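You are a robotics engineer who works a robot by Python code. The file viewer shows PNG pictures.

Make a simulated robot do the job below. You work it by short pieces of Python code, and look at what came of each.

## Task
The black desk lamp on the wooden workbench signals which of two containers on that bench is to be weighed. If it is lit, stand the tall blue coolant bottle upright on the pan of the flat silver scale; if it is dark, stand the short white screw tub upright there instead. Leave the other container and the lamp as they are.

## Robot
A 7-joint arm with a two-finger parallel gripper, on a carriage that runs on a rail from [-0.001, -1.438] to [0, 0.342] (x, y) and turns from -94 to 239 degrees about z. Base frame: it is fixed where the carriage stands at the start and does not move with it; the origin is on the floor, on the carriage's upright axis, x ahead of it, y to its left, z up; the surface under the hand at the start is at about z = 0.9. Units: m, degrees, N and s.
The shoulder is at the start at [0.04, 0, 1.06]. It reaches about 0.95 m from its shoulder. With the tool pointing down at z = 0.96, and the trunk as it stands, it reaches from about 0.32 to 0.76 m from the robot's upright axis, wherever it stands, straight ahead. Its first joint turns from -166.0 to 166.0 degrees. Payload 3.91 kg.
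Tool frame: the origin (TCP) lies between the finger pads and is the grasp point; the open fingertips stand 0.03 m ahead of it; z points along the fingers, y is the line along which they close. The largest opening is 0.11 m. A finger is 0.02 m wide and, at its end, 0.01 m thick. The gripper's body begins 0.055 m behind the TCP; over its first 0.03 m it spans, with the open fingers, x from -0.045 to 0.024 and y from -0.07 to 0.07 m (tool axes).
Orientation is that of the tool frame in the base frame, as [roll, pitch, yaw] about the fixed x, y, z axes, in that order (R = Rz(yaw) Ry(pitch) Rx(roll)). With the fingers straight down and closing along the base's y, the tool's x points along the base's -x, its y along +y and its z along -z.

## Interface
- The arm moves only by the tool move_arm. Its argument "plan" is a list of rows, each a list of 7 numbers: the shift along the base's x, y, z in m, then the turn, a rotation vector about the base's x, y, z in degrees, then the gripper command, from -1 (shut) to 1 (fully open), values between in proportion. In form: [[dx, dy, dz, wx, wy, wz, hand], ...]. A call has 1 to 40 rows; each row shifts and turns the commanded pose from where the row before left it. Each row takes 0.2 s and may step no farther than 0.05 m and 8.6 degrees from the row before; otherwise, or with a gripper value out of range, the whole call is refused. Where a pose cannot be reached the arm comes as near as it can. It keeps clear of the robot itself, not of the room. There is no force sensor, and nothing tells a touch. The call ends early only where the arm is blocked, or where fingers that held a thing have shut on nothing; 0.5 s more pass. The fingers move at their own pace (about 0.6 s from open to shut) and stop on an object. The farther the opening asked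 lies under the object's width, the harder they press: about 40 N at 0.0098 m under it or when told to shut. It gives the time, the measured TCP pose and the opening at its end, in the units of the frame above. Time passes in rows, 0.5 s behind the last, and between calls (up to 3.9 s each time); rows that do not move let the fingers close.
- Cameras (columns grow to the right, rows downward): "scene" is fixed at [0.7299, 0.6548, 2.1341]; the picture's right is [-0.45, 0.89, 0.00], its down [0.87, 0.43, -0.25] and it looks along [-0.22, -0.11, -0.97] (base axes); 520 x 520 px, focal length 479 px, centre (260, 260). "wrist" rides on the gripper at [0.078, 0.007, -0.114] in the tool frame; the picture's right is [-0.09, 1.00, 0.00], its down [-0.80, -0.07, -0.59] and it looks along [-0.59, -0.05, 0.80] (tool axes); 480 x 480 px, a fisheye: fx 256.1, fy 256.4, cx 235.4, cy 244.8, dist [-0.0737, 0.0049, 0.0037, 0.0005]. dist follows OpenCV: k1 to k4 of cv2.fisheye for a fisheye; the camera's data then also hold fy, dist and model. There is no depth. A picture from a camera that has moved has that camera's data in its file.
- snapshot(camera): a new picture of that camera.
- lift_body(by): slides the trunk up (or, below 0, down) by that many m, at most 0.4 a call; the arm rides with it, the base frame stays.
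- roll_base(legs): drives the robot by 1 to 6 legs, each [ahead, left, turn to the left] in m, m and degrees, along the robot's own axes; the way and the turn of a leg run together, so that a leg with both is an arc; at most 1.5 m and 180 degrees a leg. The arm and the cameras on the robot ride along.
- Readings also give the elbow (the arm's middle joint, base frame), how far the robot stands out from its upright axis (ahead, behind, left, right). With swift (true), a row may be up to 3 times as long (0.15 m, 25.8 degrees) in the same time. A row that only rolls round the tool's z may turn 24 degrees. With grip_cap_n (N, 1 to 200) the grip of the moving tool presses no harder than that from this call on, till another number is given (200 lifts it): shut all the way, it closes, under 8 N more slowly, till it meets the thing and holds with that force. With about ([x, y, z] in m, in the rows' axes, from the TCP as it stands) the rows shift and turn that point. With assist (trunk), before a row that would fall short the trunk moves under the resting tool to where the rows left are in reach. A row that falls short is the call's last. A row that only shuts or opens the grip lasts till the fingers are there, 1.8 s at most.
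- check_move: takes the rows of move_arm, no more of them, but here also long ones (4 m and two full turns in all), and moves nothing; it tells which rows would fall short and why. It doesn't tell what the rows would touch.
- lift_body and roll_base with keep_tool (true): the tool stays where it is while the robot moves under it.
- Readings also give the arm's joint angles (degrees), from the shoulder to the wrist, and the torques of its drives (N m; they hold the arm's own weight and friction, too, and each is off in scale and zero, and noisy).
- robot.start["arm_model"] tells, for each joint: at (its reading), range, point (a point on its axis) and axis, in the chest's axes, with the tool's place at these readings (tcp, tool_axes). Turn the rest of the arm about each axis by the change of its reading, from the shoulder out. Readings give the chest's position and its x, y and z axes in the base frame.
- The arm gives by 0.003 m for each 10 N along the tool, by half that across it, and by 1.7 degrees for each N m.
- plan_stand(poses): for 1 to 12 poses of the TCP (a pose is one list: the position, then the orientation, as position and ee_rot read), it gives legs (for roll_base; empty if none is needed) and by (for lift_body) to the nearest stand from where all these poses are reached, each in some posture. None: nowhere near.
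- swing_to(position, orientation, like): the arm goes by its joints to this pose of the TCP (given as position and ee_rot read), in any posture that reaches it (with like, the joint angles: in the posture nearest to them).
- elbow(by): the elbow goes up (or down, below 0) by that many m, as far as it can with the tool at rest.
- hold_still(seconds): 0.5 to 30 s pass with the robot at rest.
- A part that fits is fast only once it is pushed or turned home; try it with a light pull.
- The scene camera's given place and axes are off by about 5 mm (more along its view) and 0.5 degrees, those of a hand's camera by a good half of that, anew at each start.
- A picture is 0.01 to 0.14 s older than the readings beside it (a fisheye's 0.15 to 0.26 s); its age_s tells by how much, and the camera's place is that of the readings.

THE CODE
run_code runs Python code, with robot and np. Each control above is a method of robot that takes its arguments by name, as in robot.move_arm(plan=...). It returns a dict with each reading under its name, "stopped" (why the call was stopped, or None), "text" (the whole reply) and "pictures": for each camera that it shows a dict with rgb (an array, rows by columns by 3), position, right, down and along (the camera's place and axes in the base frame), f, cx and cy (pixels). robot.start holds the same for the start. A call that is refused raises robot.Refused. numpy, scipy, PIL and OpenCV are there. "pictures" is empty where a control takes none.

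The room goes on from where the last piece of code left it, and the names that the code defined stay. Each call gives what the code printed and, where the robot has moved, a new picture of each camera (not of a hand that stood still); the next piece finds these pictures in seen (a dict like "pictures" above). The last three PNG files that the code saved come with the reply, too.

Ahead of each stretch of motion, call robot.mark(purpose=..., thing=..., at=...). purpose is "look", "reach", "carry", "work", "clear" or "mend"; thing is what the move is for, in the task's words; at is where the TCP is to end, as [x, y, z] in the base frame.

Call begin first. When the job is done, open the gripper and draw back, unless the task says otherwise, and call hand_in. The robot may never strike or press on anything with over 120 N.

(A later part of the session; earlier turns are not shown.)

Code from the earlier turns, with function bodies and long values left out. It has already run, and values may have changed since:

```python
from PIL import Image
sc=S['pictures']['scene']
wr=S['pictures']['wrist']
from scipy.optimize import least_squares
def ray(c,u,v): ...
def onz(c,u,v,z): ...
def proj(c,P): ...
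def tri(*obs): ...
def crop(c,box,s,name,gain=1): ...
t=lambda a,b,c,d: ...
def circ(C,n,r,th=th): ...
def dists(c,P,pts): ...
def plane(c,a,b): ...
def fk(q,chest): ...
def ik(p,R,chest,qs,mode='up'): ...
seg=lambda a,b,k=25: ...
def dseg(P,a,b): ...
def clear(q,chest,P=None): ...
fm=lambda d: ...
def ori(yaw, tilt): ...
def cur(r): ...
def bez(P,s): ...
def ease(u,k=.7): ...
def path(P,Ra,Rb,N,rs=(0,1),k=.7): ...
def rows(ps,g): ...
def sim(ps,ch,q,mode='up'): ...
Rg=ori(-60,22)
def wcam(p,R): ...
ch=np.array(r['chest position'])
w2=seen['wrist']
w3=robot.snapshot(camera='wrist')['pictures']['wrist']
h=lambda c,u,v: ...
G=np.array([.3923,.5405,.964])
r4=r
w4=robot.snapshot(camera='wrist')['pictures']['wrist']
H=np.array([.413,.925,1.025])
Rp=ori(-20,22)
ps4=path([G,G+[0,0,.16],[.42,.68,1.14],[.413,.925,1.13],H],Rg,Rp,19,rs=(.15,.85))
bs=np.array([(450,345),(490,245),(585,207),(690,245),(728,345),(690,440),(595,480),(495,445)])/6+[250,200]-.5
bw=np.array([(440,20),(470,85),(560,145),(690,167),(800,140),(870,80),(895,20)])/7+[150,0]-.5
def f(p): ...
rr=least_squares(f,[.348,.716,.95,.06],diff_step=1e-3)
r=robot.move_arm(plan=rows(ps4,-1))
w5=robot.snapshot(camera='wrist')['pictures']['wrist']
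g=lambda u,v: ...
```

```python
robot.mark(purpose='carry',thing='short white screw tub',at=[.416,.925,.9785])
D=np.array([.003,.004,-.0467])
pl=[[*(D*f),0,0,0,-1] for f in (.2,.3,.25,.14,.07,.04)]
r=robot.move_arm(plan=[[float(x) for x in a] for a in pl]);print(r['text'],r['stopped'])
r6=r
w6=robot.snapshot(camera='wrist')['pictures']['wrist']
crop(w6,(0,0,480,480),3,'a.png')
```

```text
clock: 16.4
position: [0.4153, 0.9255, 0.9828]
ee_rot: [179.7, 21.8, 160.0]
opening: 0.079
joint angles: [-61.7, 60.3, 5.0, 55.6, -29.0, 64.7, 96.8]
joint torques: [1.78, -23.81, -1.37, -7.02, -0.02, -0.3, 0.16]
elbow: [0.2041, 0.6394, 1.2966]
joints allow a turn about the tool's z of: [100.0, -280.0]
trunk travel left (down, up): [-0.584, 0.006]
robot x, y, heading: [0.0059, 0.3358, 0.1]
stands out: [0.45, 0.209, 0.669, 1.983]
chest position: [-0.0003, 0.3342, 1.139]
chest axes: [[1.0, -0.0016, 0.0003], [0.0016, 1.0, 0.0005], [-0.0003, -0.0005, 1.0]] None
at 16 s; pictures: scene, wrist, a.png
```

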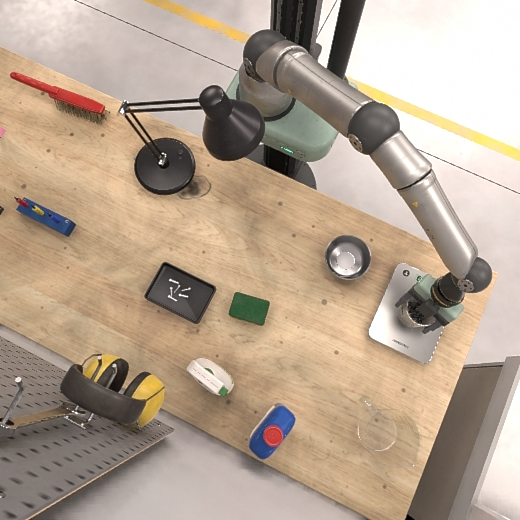

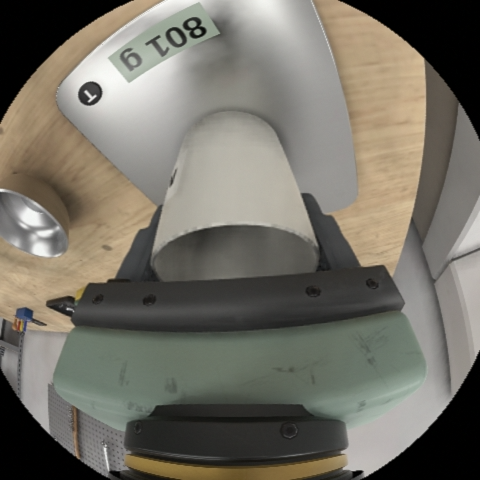

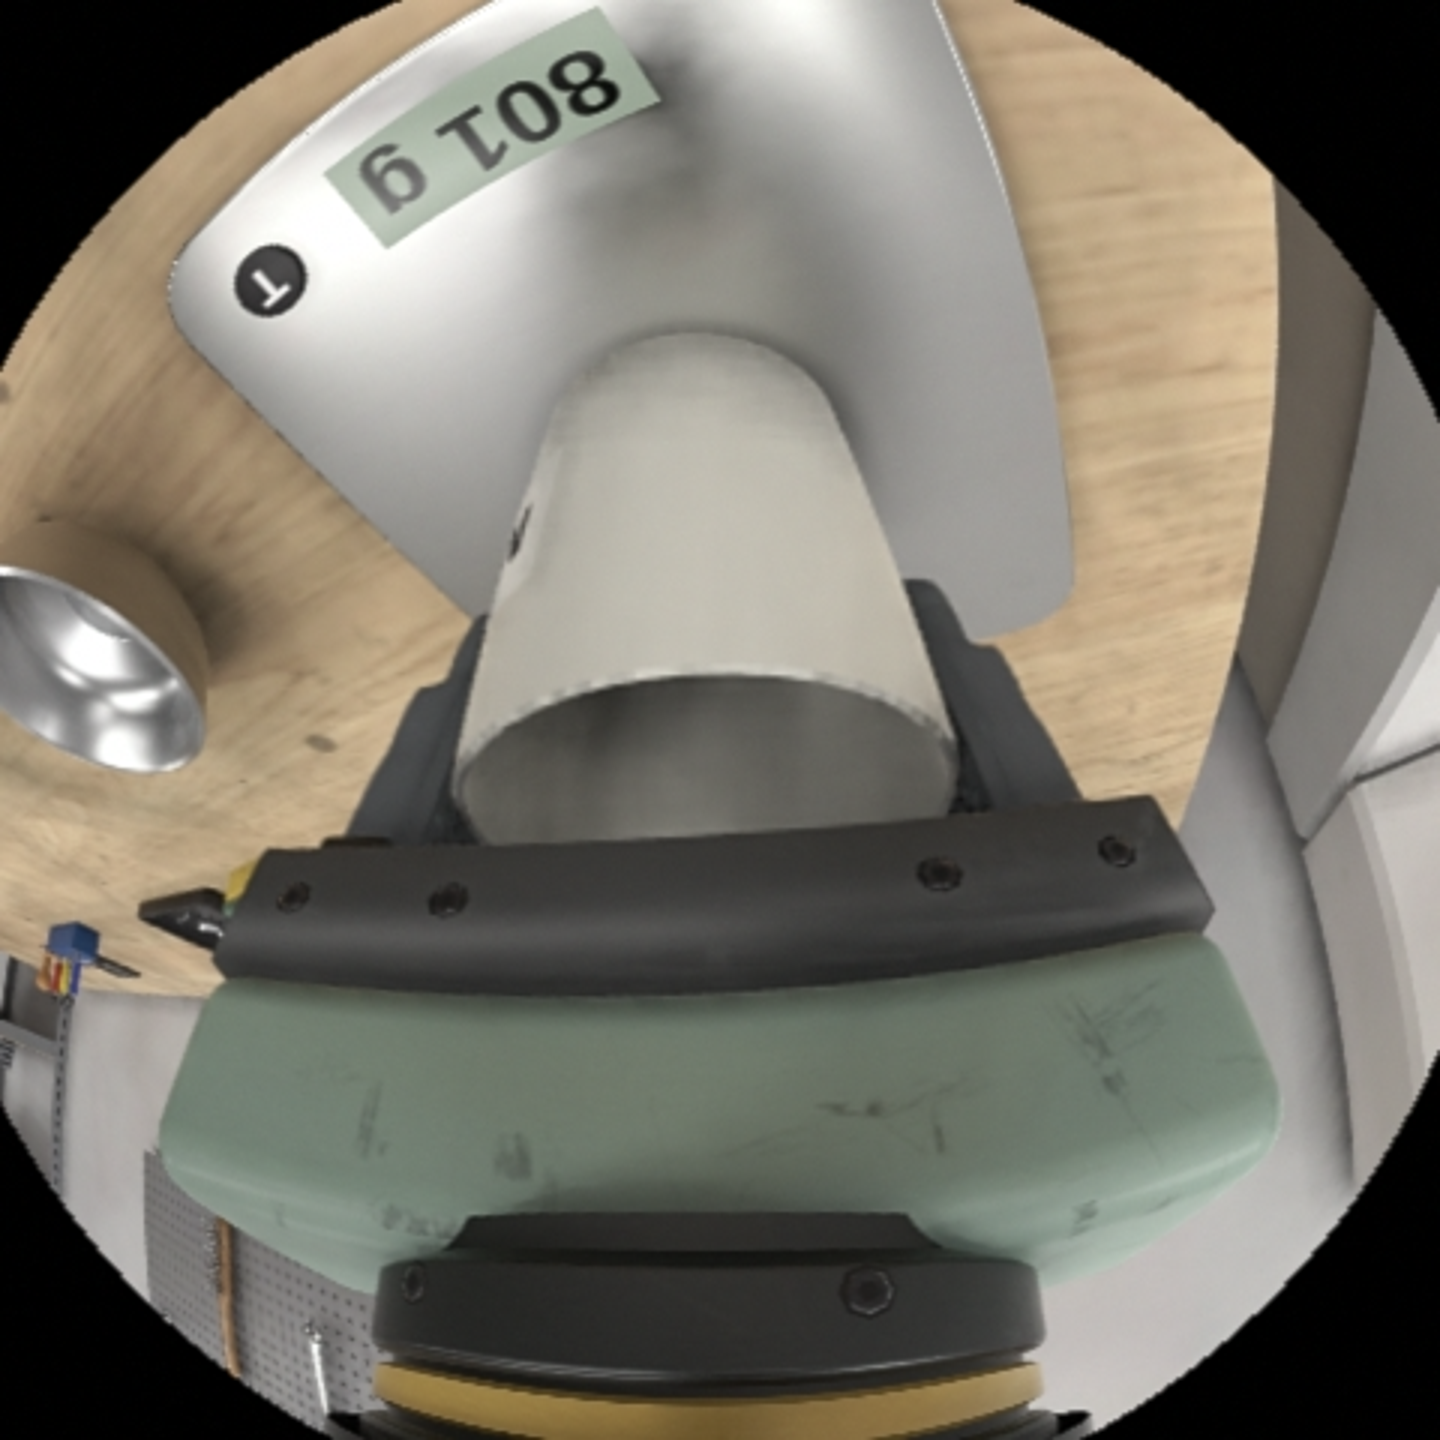

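```python
p,R=cur(r6);E=p+np.array([-.05,0,.15])
robot.mark(purpose='clear',thing='short white screw tub',at=E.tolist())
ps=path([p,p+[-.02,.007,.08],E],R,R,6)
pl=[[0,0,0,0,0,0,1.0]]+rows(ps,1.0)
print(robot.check_move(plan=pl)['text'])
print(fm(clear(ik(E,R,ch,np.array(r6['joint angles']),'near'),ch)))
r=robot.move_arm(plan=pl);print(r['text'],r['stopped'])
w7=robot.snapshot(camera='wrist')['pictures']['wrist'];s7=robot.snapshot(camera='scene')['pictures']['scene']
crop(w7,(0,0,480,480),3,'a.png')
Image.fromarray(np.hstack([sc['rgb'],s7['rgb'],np.clip(np.abs(sc['rgb'].astype(int)-s7['rgb'])*3,0,255).astype('uint8')])).save('b.png')
```

```text
every row is in reach
{'up': 0.09, 'fore': 0.182, 'wr': 0.453, 'body': 0.397, 'cam': 0.487, 'fing': 0.426}
clock: 18.5
position: [0.3665, 0.928, 1.1291]
ee_rot: [179.8, 21.8, 160.0]
opening: 0.1096
joint angles: [-64.1, 48.6, 7.9, 54.4, -28.4, 78.3, 95.4]
joint torques: [2.23, -25.66, -1.35, -9.08, -0.46, 0.27, 0.09]
elbow: [0.1713, 0.6148, 1.3612]
joints allow a turn about the tool's z of: [90.0, -280.0]
trunk travel left (down, up): [-0.584, 0.006]
robot x, y, heading: [0.0059, 0.3358, 0.1]
stands out: [0.406, 0.209, 0.671, 1.983]
chest position: [0.0011, 0.3348, 1.1393]
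chest axes: [[1.0, -0.0015, -0.0001], [0.0015, 1.0, -0.0001], [0.0001, 0.0001, 1.0]] None
at 19 s; pictures: scene, wrist, a.png, b.png
```

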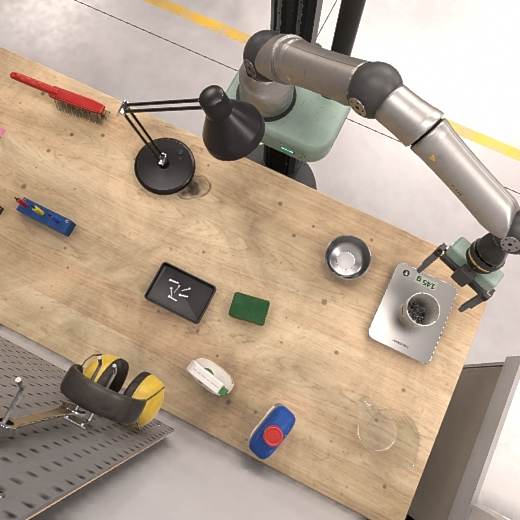

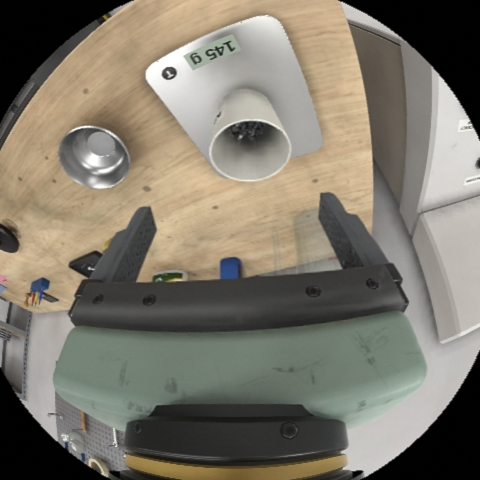

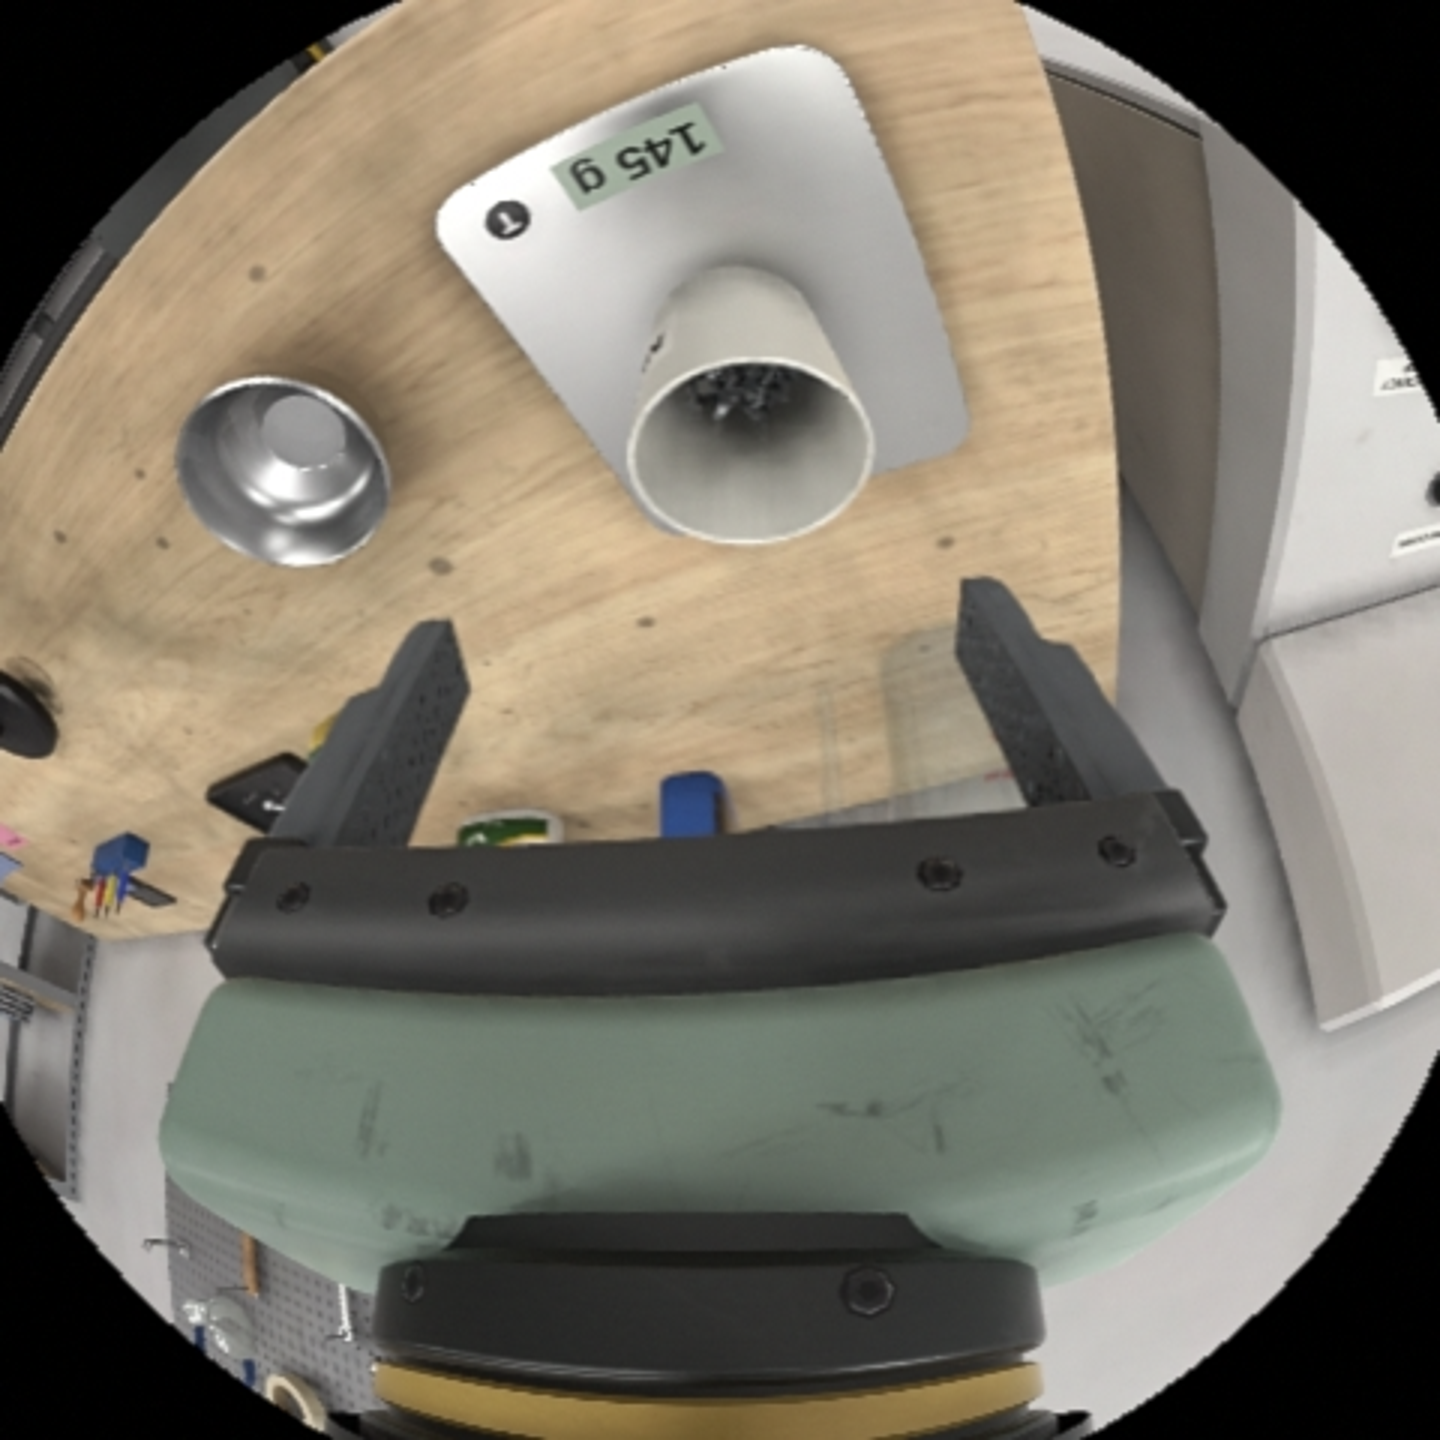

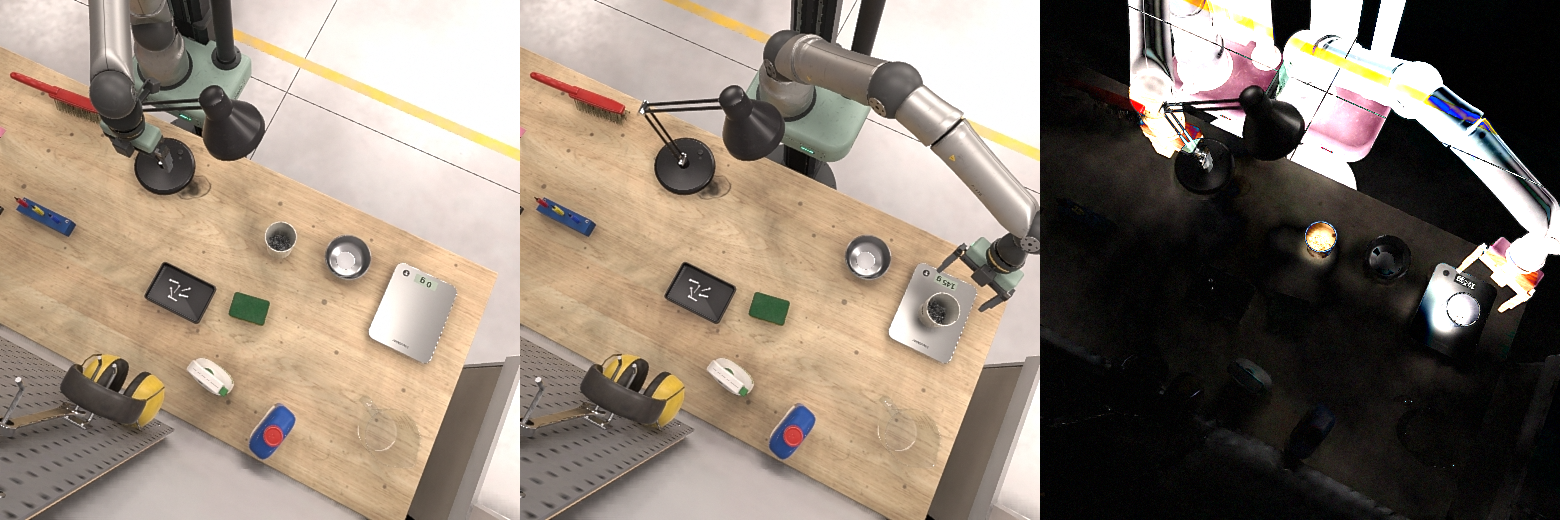

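Request:
hand_in()

```text
Handed in.
```

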